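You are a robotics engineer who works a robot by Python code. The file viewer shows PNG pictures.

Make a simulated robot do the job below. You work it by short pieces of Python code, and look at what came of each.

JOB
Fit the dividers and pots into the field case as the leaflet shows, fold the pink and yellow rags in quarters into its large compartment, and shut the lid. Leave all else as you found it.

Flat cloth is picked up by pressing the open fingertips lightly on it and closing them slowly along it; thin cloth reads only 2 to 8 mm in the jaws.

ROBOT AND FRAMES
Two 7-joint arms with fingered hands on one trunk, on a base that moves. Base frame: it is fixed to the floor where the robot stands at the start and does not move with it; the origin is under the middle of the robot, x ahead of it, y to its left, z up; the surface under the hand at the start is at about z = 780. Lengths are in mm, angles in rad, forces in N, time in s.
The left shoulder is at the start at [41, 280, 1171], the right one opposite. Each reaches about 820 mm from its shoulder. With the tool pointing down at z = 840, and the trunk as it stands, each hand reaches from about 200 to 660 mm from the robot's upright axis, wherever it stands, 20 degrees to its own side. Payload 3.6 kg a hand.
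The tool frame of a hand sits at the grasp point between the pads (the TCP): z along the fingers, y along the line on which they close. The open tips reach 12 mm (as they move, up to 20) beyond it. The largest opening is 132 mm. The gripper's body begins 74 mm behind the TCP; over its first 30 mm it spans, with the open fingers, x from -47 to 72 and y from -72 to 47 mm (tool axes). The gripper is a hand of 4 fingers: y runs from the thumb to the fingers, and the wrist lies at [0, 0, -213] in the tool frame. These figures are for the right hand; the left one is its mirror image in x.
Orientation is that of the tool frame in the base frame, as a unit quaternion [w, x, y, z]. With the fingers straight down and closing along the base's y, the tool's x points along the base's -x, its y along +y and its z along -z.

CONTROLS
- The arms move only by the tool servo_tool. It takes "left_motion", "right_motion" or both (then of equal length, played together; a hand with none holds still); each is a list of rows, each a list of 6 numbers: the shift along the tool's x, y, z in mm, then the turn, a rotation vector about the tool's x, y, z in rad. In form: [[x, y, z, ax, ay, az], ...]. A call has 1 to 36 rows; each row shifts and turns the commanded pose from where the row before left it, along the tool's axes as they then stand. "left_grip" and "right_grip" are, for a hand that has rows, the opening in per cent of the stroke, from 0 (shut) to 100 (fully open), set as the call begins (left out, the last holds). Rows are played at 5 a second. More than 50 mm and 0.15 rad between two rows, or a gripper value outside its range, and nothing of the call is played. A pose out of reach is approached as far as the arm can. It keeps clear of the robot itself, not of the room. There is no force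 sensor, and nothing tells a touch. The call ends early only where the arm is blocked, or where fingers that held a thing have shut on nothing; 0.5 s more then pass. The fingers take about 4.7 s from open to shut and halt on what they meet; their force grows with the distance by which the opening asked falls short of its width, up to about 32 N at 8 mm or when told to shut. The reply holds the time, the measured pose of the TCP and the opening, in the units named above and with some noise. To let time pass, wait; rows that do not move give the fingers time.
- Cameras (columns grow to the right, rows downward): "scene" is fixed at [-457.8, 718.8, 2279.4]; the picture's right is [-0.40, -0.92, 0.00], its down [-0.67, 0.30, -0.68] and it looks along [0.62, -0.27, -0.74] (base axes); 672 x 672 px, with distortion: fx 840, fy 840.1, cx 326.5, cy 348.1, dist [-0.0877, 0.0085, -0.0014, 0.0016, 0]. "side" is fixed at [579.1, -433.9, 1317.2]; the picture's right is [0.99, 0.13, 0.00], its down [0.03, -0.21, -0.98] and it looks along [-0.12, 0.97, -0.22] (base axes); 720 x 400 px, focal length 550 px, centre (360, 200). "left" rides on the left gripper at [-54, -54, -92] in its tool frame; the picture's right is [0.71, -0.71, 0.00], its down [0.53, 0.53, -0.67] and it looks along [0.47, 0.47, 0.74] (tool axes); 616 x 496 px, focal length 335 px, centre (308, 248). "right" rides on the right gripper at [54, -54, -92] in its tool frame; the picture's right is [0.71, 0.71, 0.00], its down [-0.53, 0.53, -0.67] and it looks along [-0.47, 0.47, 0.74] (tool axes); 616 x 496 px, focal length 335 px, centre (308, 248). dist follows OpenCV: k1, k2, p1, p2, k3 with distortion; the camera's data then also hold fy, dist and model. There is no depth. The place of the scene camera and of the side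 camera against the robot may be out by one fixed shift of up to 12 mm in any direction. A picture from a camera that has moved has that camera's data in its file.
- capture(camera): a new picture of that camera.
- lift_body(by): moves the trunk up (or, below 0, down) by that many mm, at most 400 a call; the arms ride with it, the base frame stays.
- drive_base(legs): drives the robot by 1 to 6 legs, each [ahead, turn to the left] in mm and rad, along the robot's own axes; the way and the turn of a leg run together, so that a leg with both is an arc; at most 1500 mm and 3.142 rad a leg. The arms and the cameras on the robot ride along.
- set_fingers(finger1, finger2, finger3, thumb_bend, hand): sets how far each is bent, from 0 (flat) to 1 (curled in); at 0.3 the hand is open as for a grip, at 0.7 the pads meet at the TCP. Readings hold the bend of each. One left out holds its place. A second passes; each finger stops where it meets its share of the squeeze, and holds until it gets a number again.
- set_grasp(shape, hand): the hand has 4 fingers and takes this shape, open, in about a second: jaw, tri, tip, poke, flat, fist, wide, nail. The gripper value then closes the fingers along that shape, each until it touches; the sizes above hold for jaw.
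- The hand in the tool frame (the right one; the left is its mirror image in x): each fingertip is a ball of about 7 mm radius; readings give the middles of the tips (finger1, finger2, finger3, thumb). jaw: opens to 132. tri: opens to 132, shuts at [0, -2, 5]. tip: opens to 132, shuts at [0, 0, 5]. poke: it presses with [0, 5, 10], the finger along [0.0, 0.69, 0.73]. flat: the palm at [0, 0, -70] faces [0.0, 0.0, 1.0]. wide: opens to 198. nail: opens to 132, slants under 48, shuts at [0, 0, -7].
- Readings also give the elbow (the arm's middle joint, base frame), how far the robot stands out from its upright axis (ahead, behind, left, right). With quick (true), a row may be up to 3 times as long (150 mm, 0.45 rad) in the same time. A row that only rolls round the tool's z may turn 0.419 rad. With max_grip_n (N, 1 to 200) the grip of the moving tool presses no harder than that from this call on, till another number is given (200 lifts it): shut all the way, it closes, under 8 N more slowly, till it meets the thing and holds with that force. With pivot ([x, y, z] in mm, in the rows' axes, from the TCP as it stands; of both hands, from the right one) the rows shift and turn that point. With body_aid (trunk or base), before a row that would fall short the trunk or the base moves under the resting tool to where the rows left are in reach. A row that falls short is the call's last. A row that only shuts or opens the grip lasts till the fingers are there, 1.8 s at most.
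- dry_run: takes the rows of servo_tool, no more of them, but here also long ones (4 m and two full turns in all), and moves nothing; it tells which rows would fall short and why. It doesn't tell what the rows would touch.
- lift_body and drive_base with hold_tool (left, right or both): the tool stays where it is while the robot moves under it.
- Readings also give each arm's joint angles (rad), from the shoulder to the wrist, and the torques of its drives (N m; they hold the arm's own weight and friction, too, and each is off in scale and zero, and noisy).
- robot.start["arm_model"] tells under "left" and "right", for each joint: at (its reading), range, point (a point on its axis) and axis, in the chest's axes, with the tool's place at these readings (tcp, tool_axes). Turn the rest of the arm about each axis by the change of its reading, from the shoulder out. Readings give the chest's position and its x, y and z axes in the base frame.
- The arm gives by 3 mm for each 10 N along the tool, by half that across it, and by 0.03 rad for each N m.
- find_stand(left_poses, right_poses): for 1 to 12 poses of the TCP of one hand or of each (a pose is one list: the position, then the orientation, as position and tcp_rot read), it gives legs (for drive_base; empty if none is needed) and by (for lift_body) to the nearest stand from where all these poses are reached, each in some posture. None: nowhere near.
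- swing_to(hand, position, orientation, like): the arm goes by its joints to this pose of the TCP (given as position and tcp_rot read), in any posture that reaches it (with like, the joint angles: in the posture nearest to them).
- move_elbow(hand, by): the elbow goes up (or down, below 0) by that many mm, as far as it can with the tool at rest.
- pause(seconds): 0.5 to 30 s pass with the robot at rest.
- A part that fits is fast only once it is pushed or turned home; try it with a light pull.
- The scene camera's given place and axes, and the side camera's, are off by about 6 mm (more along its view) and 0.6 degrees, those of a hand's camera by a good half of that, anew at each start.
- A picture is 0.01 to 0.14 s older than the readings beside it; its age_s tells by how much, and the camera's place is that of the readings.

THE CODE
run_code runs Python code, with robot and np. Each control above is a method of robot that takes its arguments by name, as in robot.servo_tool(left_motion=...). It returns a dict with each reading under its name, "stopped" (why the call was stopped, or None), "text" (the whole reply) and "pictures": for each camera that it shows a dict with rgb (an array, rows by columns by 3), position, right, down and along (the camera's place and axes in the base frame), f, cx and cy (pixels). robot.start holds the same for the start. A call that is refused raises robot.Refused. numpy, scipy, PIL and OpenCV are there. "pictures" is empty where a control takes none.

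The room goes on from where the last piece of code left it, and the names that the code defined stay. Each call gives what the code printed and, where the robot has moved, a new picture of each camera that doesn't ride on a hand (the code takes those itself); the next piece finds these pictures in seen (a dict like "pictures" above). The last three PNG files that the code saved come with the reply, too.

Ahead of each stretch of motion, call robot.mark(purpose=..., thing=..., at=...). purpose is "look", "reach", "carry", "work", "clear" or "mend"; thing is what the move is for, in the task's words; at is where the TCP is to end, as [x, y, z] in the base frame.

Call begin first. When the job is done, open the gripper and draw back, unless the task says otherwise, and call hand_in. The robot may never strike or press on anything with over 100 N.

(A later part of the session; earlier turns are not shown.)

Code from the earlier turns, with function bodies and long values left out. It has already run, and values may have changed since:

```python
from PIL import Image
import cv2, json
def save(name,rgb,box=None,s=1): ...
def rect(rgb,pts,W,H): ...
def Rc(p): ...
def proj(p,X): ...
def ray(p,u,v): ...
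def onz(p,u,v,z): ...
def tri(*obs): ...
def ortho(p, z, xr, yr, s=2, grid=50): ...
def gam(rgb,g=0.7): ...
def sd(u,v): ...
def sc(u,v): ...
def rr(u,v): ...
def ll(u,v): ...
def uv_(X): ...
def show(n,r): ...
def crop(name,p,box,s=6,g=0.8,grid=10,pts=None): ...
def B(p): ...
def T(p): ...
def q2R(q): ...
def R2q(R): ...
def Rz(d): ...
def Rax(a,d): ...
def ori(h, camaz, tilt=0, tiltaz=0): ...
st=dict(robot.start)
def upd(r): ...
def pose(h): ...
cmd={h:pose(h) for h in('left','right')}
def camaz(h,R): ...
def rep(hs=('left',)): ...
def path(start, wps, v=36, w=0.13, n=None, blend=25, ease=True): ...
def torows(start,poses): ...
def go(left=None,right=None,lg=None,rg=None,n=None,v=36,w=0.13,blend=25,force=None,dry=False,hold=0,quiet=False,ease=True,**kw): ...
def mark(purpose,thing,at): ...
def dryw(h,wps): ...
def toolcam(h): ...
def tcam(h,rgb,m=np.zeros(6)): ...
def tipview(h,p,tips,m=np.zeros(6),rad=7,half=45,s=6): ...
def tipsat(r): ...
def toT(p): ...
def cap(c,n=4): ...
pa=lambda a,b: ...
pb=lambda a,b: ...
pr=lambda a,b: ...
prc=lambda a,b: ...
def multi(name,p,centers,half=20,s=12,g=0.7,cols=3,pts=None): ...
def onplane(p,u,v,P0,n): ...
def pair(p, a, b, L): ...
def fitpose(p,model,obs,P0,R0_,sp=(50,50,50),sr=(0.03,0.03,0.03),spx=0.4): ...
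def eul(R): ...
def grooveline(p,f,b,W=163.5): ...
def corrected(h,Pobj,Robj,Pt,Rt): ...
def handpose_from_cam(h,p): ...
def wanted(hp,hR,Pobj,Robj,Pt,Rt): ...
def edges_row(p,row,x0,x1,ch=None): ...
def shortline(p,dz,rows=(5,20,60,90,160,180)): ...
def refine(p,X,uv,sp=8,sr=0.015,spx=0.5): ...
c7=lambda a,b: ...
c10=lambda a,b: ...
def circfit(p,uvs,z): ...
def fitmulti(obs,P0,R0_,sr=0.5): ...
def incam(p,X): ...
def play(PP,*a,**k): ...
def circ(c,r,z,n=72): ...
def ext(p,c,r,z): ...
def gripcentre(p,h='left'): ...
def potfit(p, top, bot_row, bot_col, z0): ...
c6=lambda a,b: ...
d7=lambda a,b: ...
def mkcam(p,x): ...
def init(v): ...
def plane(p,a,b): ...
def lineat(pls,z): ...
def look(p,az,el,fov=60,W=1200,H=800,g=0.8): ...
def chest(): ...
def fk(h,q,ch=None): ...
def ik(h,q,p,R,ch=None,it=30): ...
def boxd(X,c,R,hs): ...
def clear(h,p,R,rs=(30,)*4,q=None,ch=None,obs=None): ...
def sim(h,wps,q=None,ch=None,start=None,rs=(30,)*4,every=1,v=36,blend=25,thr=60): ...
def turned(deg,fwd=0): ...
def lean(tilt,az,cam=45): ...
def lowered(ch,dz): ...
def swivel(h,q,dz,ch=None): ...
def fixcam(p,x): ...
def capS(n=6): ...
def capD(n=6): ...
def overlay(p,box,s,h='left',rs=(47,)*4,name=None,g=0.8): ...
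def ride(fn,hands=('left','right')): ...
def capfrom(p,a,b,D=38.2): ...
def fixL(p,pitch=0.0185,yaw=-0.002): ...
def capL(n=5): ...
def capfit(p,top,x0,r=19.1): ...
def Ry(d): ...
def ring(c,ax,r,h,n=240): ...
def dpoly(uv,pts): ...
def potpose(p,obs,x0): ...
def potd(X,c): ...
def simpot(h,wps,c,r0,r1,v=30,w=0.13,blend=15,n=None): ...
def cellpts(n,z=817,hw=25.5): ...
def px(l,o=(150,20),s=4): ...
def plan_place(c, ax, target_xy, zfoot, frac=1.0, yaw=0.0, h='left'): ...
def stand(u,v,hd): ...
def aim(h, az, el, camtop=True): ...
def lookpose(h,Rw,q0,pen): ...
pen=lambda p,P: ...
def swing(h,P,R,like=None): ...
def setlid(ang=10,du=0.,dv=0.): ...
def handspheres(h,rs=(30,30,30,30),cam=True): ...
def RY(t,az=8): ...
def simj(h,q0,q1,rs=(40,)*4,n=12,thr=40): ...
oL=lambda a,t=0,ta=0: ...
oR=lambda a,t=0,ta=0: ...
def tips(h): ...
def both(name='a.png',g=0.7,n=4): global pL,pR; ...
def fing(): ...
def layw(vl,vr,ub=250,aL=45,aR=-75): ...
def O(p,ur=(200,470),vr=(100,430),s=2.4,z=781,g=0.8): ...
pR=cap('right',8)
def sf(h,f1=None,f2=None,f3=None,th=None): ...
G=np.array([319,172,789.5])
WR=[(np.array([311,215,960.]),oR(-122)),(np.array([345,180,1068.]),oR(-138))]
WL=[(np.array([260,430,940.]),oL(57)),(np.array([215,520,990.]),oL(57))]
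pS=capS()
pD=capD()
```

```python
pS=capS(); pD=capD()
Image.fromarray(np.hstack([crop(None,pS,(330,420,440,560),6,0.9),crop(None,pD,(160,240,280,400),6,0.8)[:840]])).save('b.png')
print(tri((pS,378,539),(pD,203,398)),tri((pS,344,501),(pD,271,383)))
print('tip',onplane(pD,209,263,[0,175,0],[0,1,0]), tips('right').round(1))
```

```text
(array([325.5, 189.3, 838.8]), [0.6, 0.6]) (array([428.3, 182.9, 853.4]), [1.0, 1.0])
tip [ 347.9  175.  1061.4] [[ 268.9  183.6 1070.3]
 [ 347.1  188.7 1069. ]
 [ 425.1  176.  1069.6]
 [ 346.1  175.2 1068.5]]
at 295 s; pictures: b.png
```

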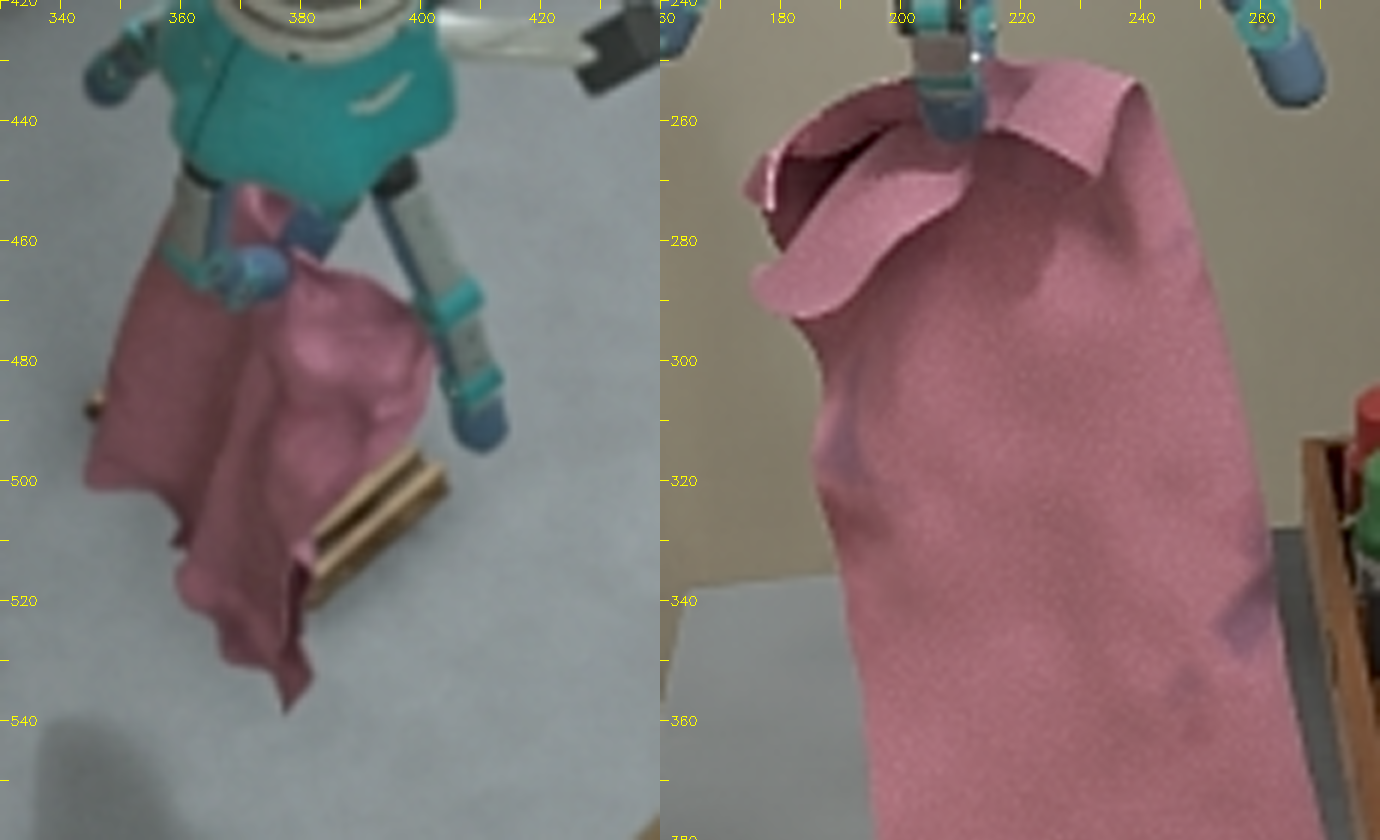

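```python
r=ride(lambda: robot.drive_base(legs=[[119,0.166]]))
b=st['robot x, y, heading']; print(T(np.r_[b[:2],0]),np.degrees(b[2])-20)
sf('right',0.395,None,0.395,None)
rep(('left','right'))
WR=[(np.array([505,195,1062.]),oR(-135)),(np.array([524,195,1020.]),oR(-135))]
q=sim('right',WR,rs=(57,8,57,8),every=2,thr=40)
r=go(right=WR,v=22); fing()
both(g=0.9)
pS=capS(); pD=capD(); Image.fromarray(np.hstack([crop(None,pS,(240,350,380,530),5,0.9),crop(None,pD,(260,220,400,400),5,0.8)])).save('b.png')
```

```text
base [-9.8, 166.8, 0.725] stopped None t 296.7
[ 47.8 160.1   0. ] 21.53944014698468
right [0.39, 0.7, 0.38, 0.68] [[58.3, -0.1, 4.4], [0.0, 9.0, 2.7], [-59.4, -0.5, 4.2], [0.3, -4.5, 3.1]] 43.3 fingers None t 298.0
left T [263.8 590.5 991.7] az 66.2 z [-0.003, 0.008, -1.0] w 31.9 err [-2.3 -1.9  1.7] 0.009 j [1.35, 1.48, -1.24, 2.23, -1.43, 1.46, 1.03] elb [  19.6  740.9 1237. ]
right T [ 451.6  278.1 1071.1] az -128.7 z [-0.001, 0.008, -1.0] w 43.3 err [ 1.8 -0.2  3.5] 0.007 j [1.85, 0.63, -1.38, 1.65, 1.9, -1.52, 0.09] elb [ 481.3  -11.4 1289. ]
t 298.0 stopped None
0 [ 458.  266. 1067.] elb [ 484.  -22. 1287.] q [1.84, 0.66, -1.39, 1.68, 1.89, -1.51, 0.09] e0.000 {}
2 [ 490.  217. 1063.] elb [ 491.  -72. 1284.] q [1.79, 0.82, -1.4, 1.75, 1.88, -1.51, 0.07] e0.000 {}
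4 [ 518.  195. 1033.] elb [ 495.  -93. 1267.] q [1.72, 0.87, -1.43, 1.75, 1.82, -1.47, 0.02] e0.000 {}
5 [ 524.  195. 1020.] elb [ 497.  -92. 1259.] q [1.7, 0.86, -1.45, 1.74, 1.8, -1.46, 0.01] e0.000 {}
right T [ 524.9  194.6 1022.6] az -135.0 z [-0.003, 0.007, -1.0] w 43.1 err [ 0.9 -0.4  2.6] 0.007 j [1.7, 0.87, -1.43, 1.74, 1.81, -1.46, 0.0] elb [ 496.6  -94.6 1260.2]
t 300.0 stopped None
left [[-23.5, 0.5, 5.2], [0.1, 22.7, 5.3], [22.7, -0.5, 5.1], [0.0, -23.2, 5.7]] [8.6, 4.2, 4.2, -0.4, 0.0, -0.0, 0.0]
right [[58.3, -0.1, 4.4], [0.0, 9.0, 2.7], [-57.9, -0.2, 5.1], [0.3, -4.5, 3.1]] [9.8, 2.9, 4.6, -0.9, 0.0, 0.1, 0.2]
at 302 s; pictures: scene, side, a.png, b.png
```

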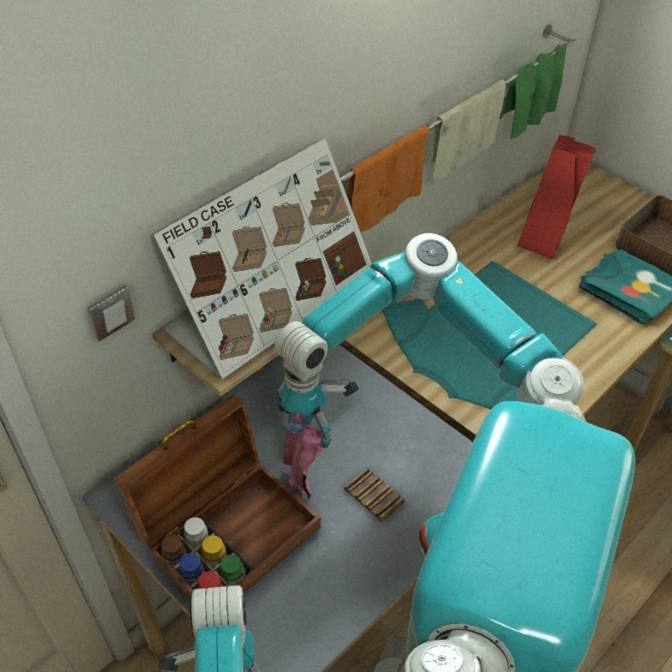

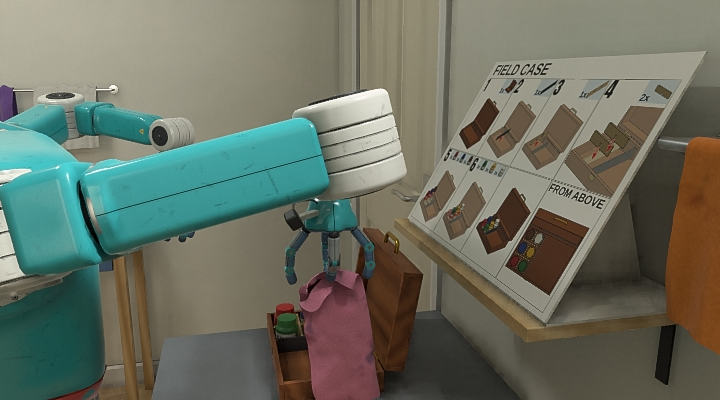

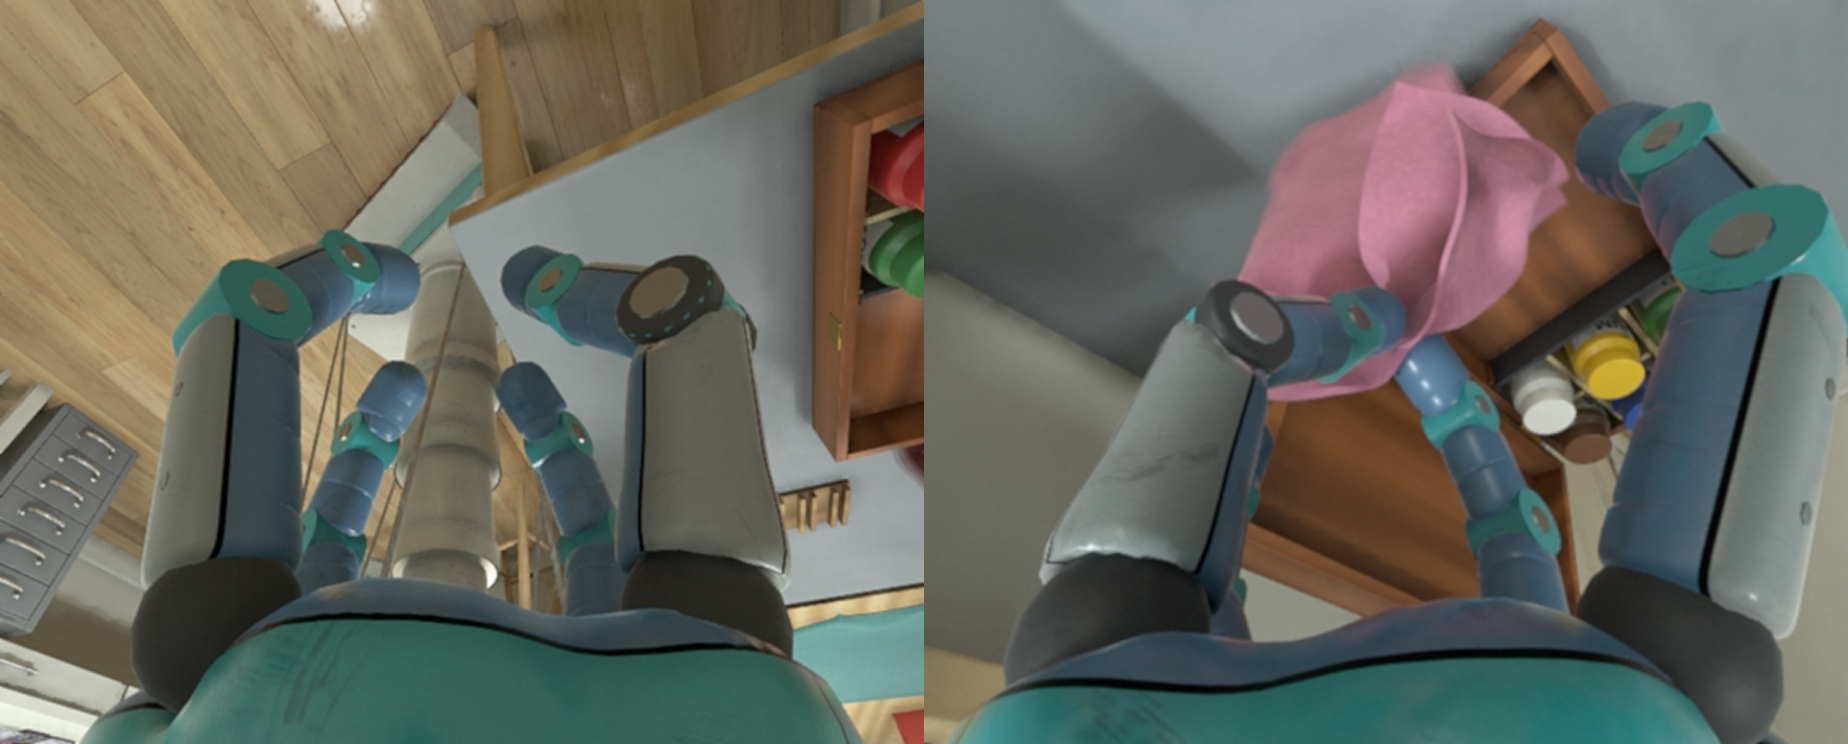

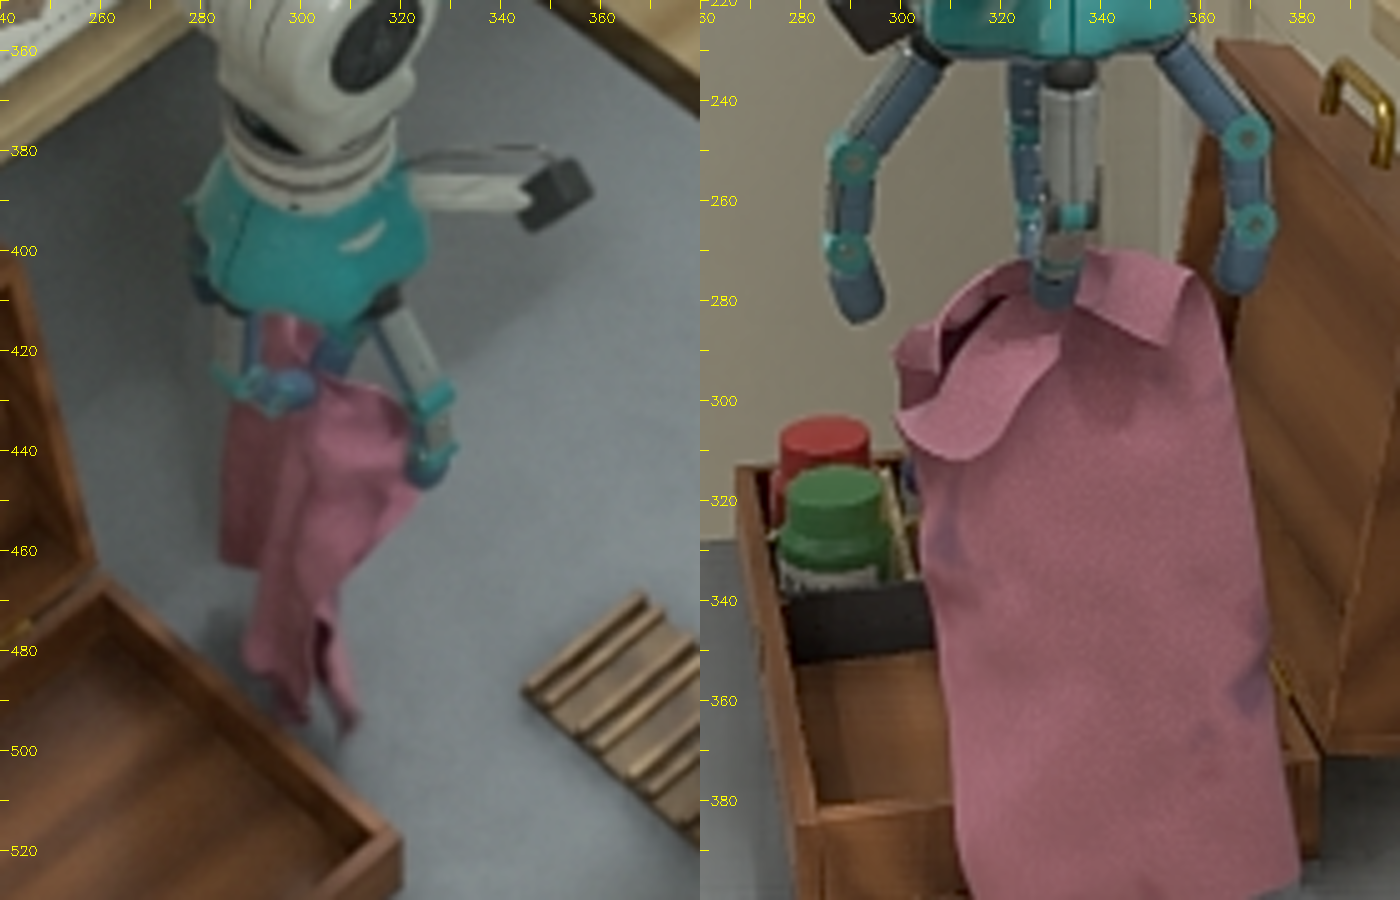

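```python
mark('work','pink rag',(530,398,893))
WR=[(np.array([524,260,1008.]),oR(-135)),(np.array([526,320,983.]),oR(-135,3,85)),(np.array([528,362,945.]),oR(-135,6,85)),(np.array([530,396,895.]),oR(-135,8,85))]
q=sim('right',WR,rs=(58,8,58,8),every=2,thr=40)
r=go(right=WR,v=18); fing()
def view3(boxS,boxD,s=5):
    global pS,pD,pR
    pS=capS(); pD=capD(); pR=cap('right',4)
    a=crop(None,pS,boxS,s,0.8); b=crop(None,pD,boxD,s,0.7); H=min(len(a),len(b))
    Image.fromarray(np.hstack([a[:H],b[:H]])).save('b.png')
    Image.fromarray(cv2.resize(gam(pR['rgb'],0.8),None,fx=2,fy=2,interpolation=cv2.INTER_CUBIC)).save('a.png')
view3((180,440,330,590),(255,250,405,400))
```

```text
0 [ 524.  213. 1017.] elb [ 499.  -75. 1255.] q [1.7, 0.81, -1.44, 1.68, 1.79, -1.46, 0.01] e0.000 {}
2 [525. 281. 999.] elb [ 494.   -9. 1240.] q [1.71, 0.59, -1.45, 1.45, 1.77, -1.44, -0.01] e0.000 {}
4 [527. 341. 964.] elb [ 481.   40. 1212.] q [1.67, 0.41, -1.46, 1.23, 1.73, -1.35, -0.05] e0.000 {}
6 [529. 386. 910.] elb [ 462.   81. 1172.] q [1.6, 0.23, -1.49, 1.0, 1.68, -1.25, -0.13] e0.000 {}
7 [530. 396. 895.] elb [ 454.   92. 1161.] q [1.58, 0.18, -1.49, 0.92, 1.67, -1.23, -0.16] e0.000 {}
right T [531.  396.2 899.6] az -135.2 z [0.013, 0.142, -0.99] w 43.1 err [1.  0.2 4.6] 0.003 j [1.58, 0.19, -1.46, 0.94, 1.65, -1.24, -0.15] elb [ 456.    89.3 1162.1]
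t 305.7 stopped None
left [[-23.5, 0.5, 5.2], [0.1, 22.7, 5.3], [22.7, -0.5, 5.1], [0.0, -23.2, 5.7]] [8.6, 4.3, 4.1, -0.5, 0.0, -0.0, 0.0]
right [[58.3, -0.1, 4.4], [0.0, 9.0, 2.7], [-57.9, -0.2, 5.1], [0.4, -4.8, 2.7]] [11.0, 2.9, 3.8, -0.5, 0.0, 0.3, 0.2]
at 306 s; pictures: scene, side, b.png, a.png
```

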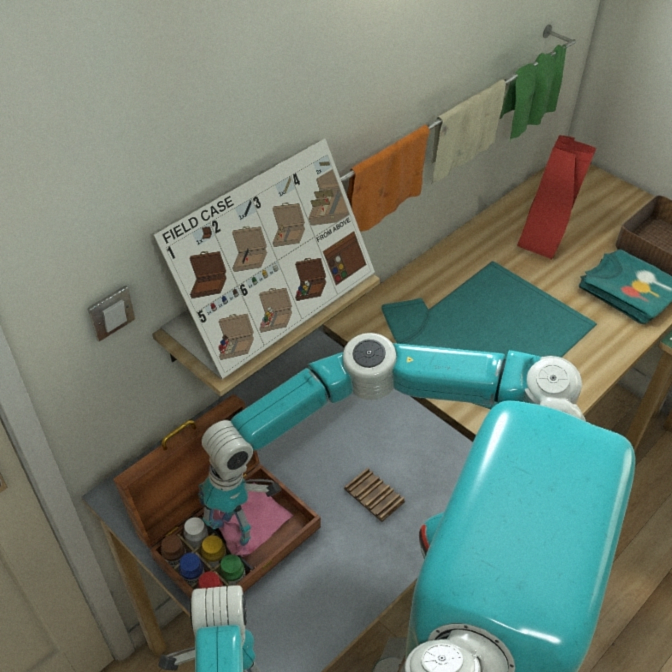

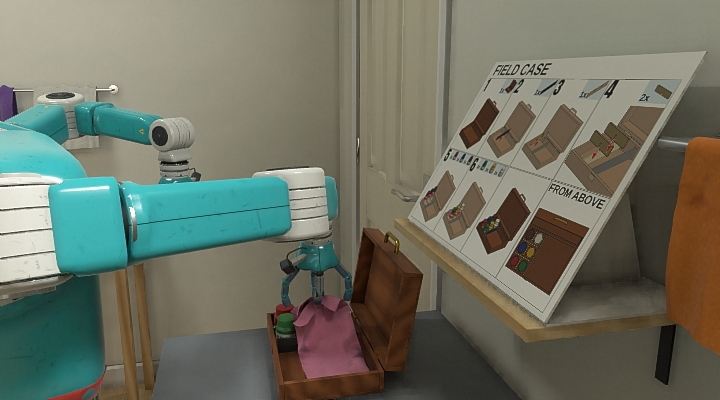

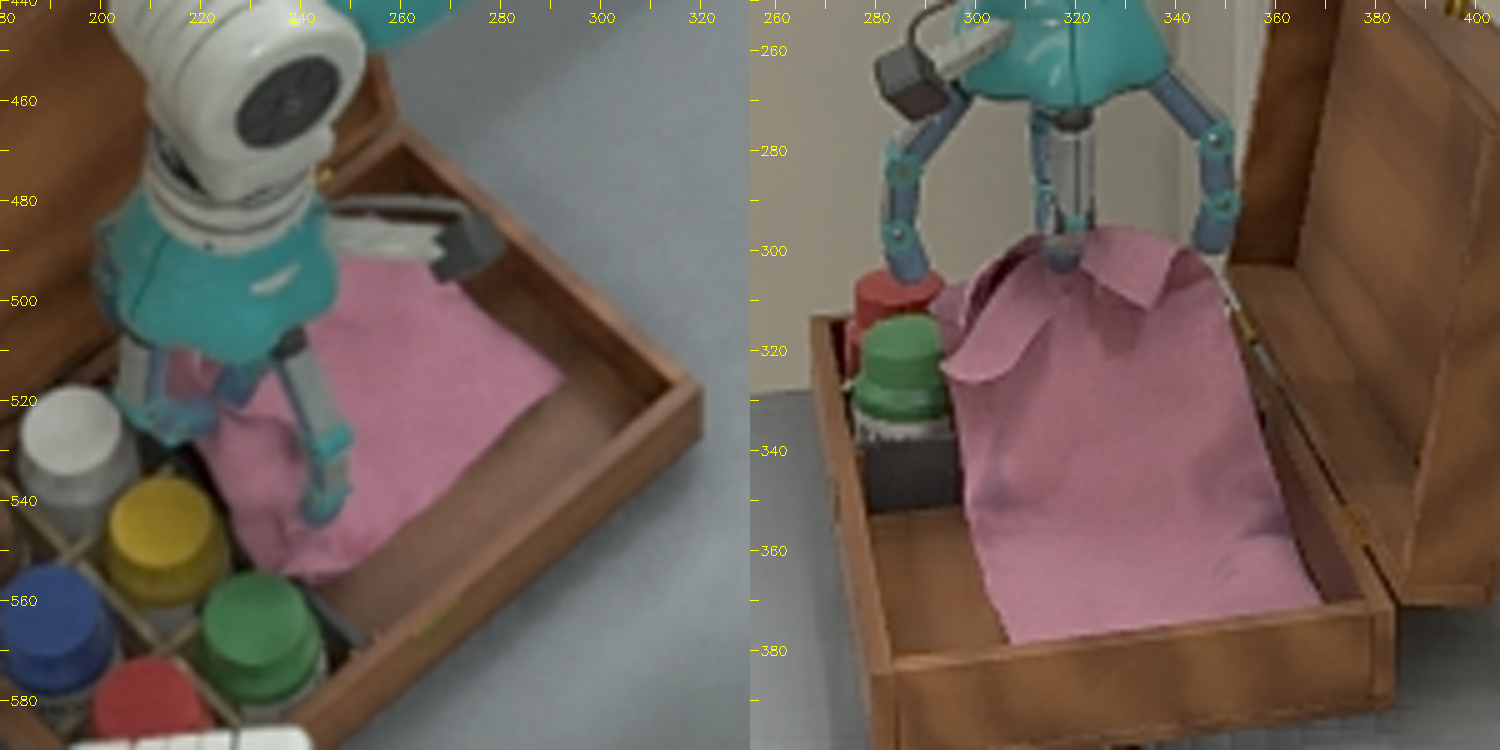

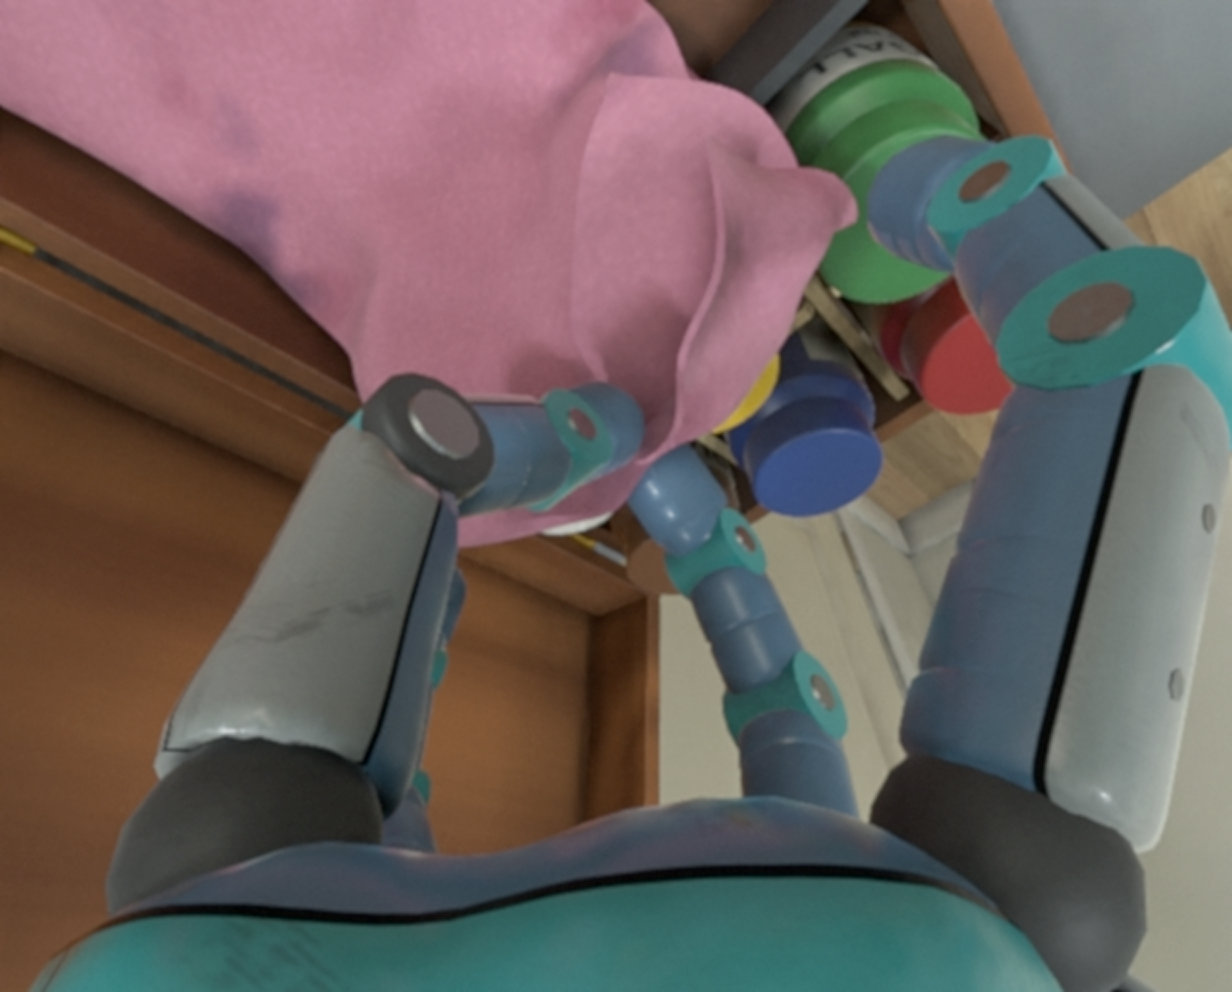

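```python
Image.fromarray(np.hstack([O(pS,(430,650),(210,440),3.2,790),O(pD,(430,650),(210,440),3.2,790)])).save('a.png')
print(onz(pS,292.5,516,789.5),onz(pS,252,483,790), onz(pS,255,546,790))
```

```text
[502.4 255.4 789.5] [620.7 263.3 790. ] [502.8 356.8 790. ]
at 306 s; pictures: a.png
```

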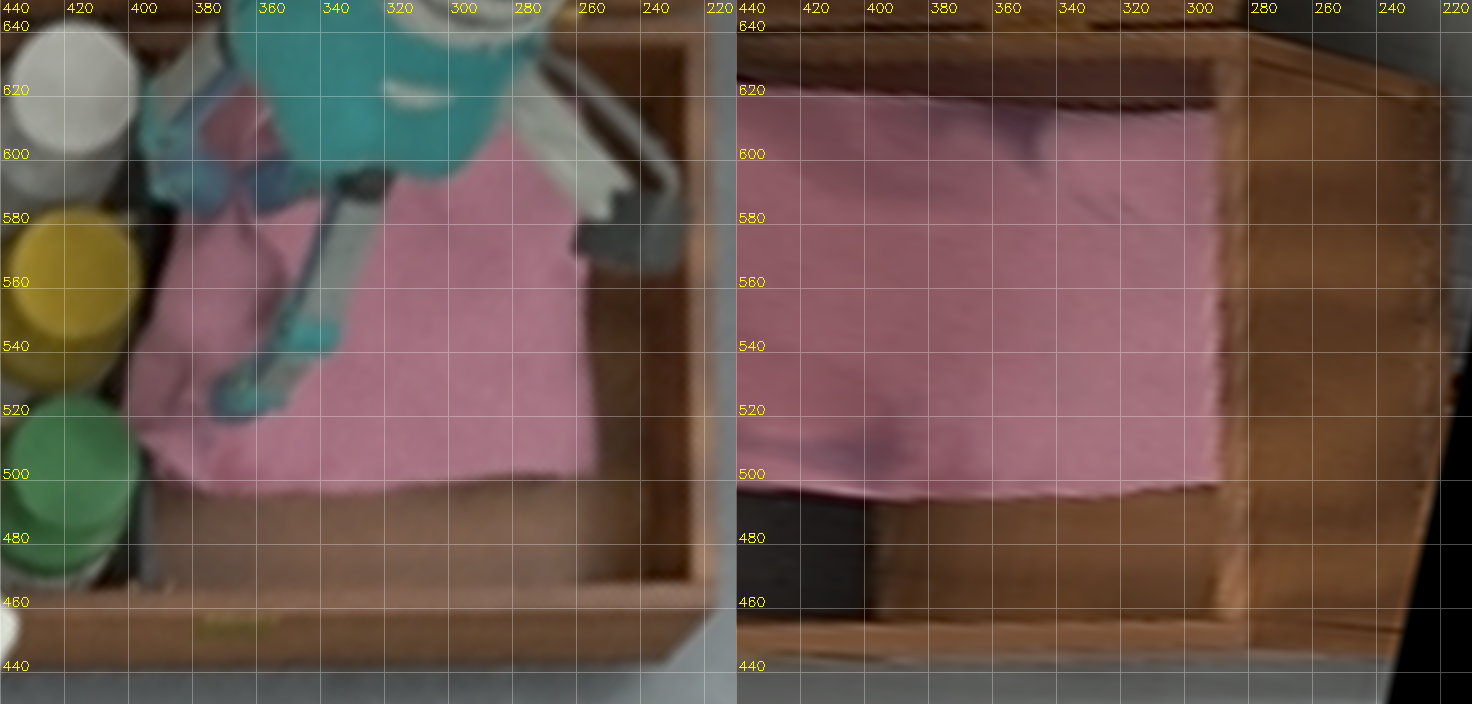

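```python
mark('work','pink rag',(545,300,814))
WR=[(np.array([539,365,872.]),oR(-134,4,85)),(np.array([544,325,846.]),oR(-133)),(np.array([544,301,814.]),oR(-133))]
q=sim('right',WR,rs=(58,8,58,8),every=2,thr=40)
r=go(right=WR,v=14,blend=14); fing()
view3((180,440,330,590),(255,250,405,400))
Image.fromarray(np.hstack([O(pS,(430,650),(210,440),3.2,795),O(pR,(430,650),(210,440),3.2,795)])).save('c.png')
```

```text
0 [534. 384. 886.] elb [ 457.   86. 1155.] q [1.55, 0.2, -1.48, 0.94, 1.65, -1.25, -0.17] e0.000 {}
2 [543. 332. 850.] elb [ 470.   61. 1142.] q [1.5, 0.27, -1.54, 1.02, 1.62, -1.28, -0.19] e0.000 {'case': (16, 'hand27'), 'lidB': (20, 'hand55')}
4 [544. 301. 814.] elb [ 478.   37. 1126.] q [1.43, 0.34, -1.58, 1.11, 1.58, -1.22, -0.17] e0.000 {'table': (23, 'hand0'), 'case': (-20, 'hand0'), 'lidP': (37, 'hand55'), 'lidB': (9, 'hand55')}
right T [545.4 301.7 817.7] az -133.2 z [0.001, 0.004, -1.0] w 43.1 err [1.4 0.7 3.7] 0.005 j [1.46, 0.34, -1.61, 1.12, 1.61, -1.2, -0.16] elb [ 479.6   37.2 1133.9]
t 308.3 stopped None
left [[-23.5, 0.5, 5.2], [0.1, 22.7, 5.3], [22.7, -0.5, 5.1], [0.0, -23.2, 5.7]] [9.0, 4.5, 4.1, -0.5, -0.0, -0.0, 0.0]
right [[58.3, -0.1, 4.4], [0.0, 9.0, 2.7], [-57.9, -0.2, 5.1], [-0.4, -4.9, 2.7]] [11.0, 2.9, 4.0, -0.2, 0.0, -0.0, 0.1]
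at 308 s; pictures: scene, side, b.png, a.png, c.png
```

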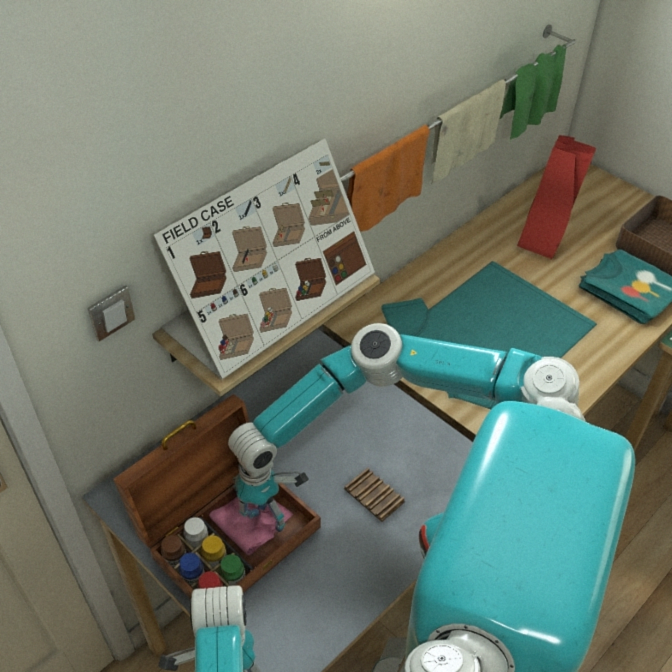

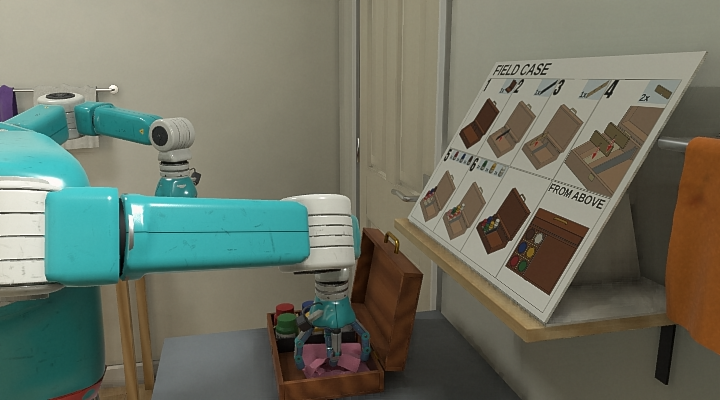

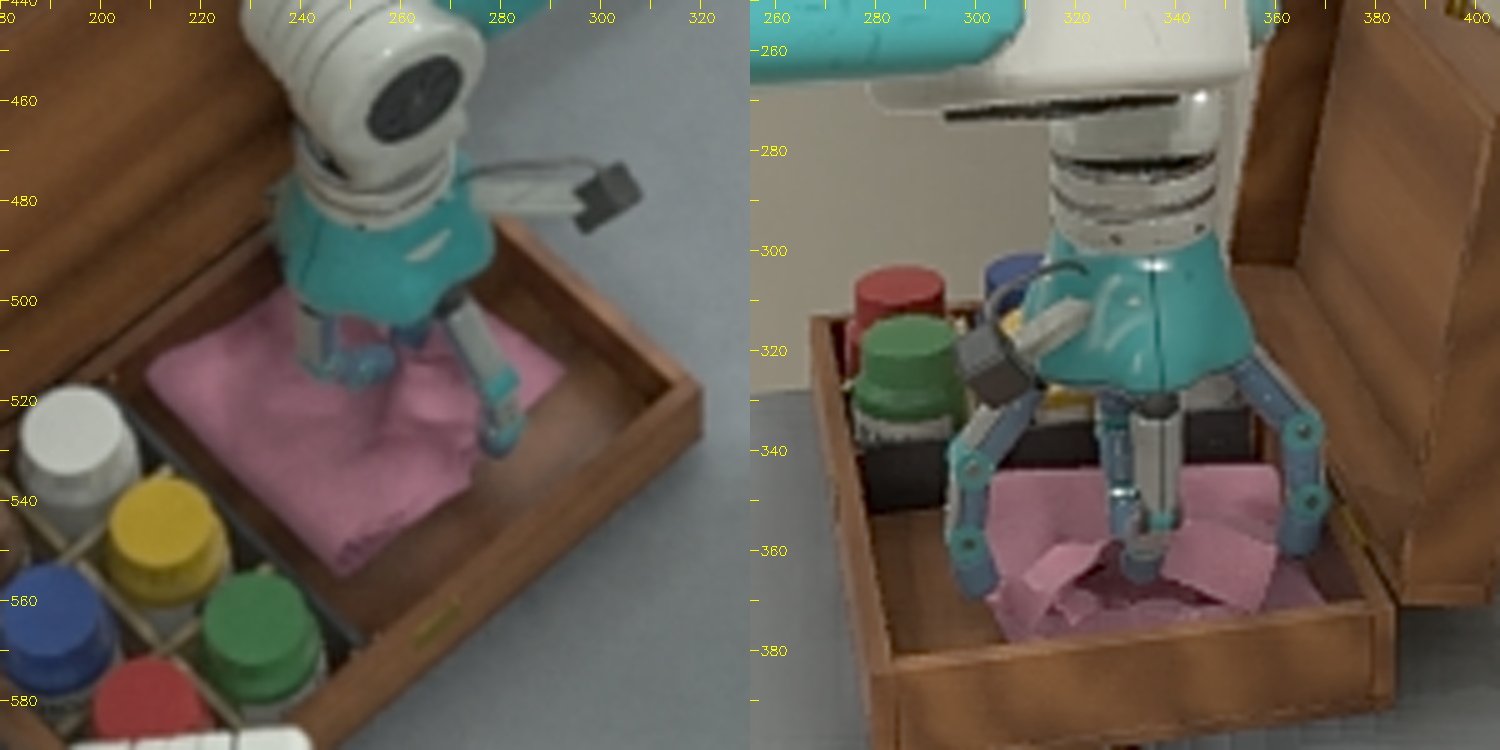

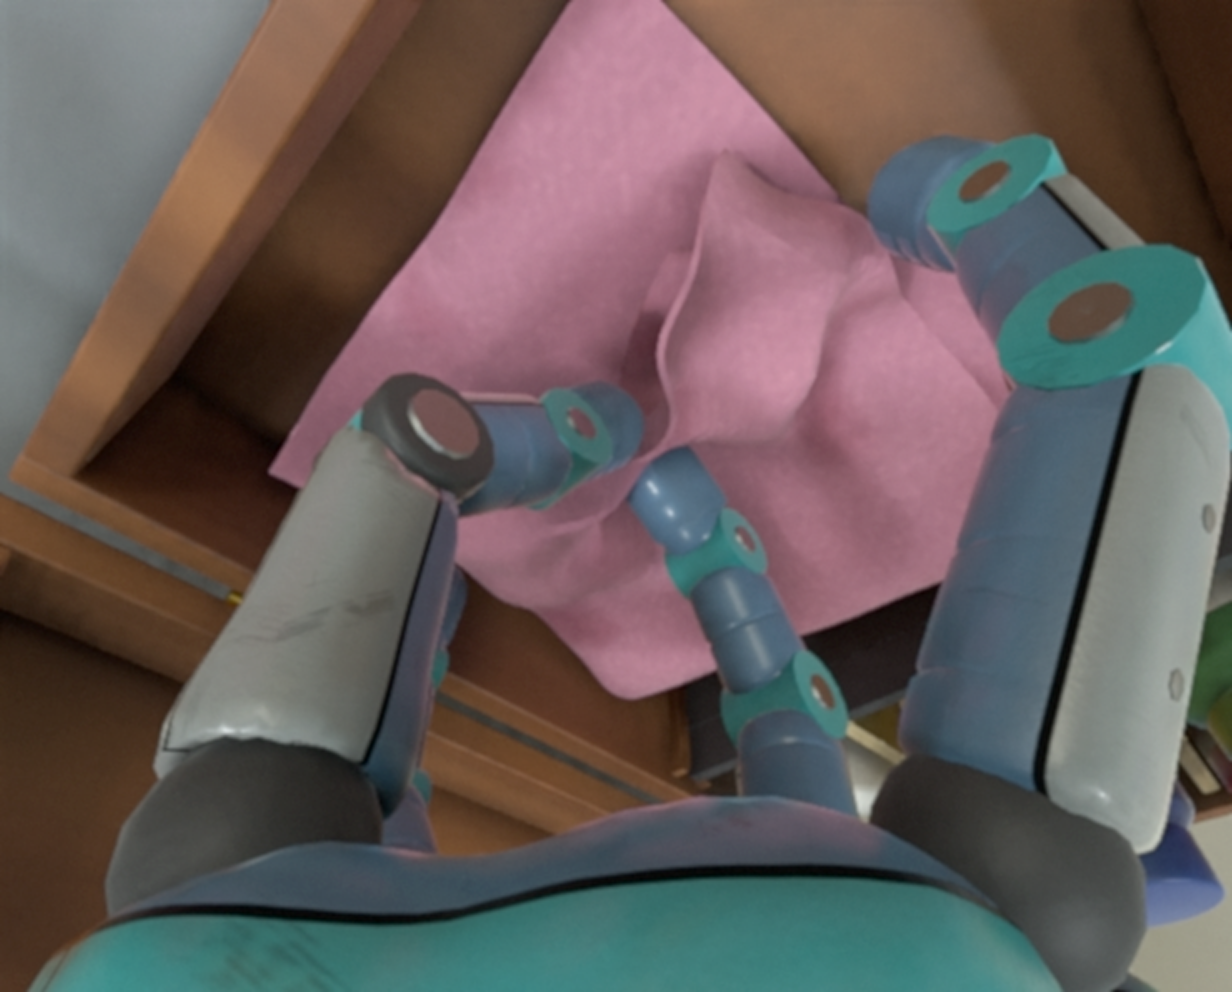

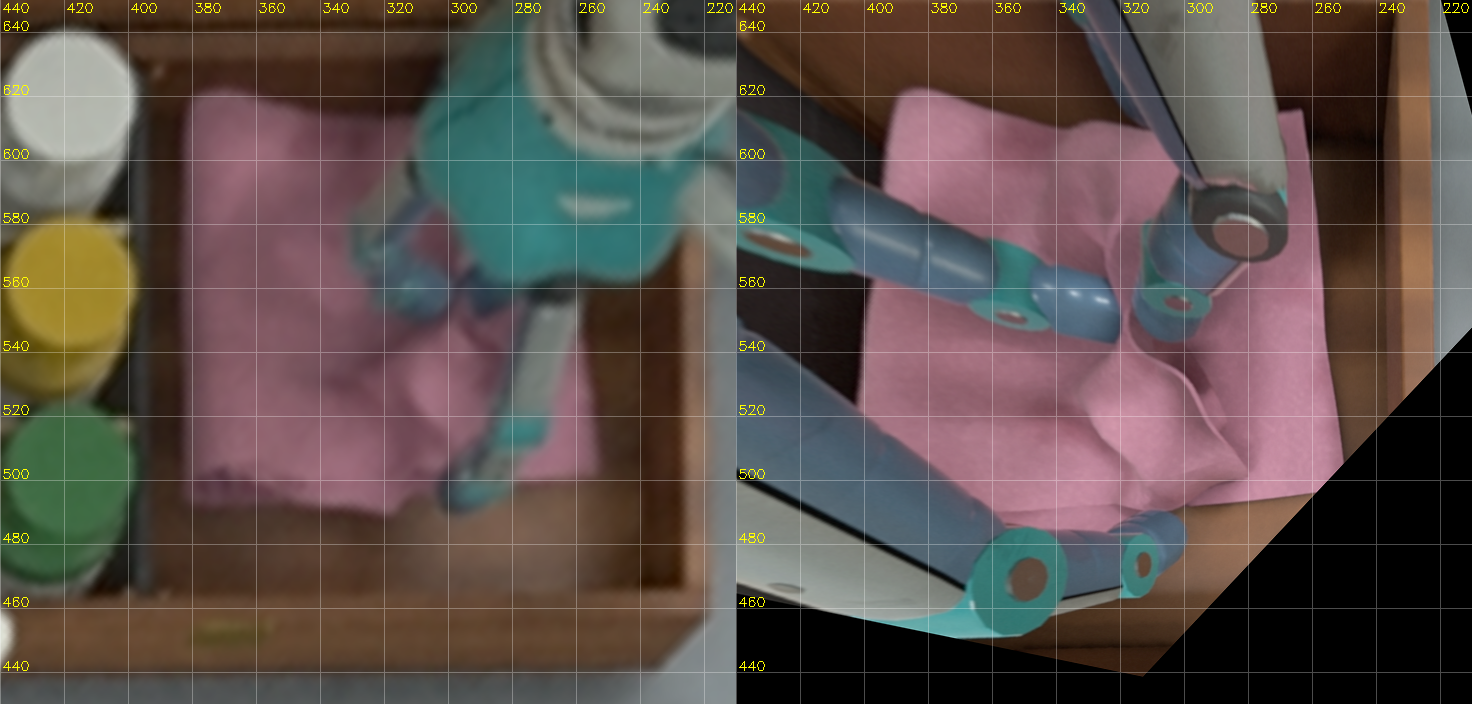

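```python
pR=cap('right',10); pD=capD(12); pS=capS(12)
crop('a.png',pR,(270,40,520,260),5,1.1)
crop('b.png',pD,(290,335,380,385),16,0.7)
crop('c.png',pS,(230,490,305,565),14,0.9);
```

```text
at 308 s; pictures: a.png, b.png, c.png
```

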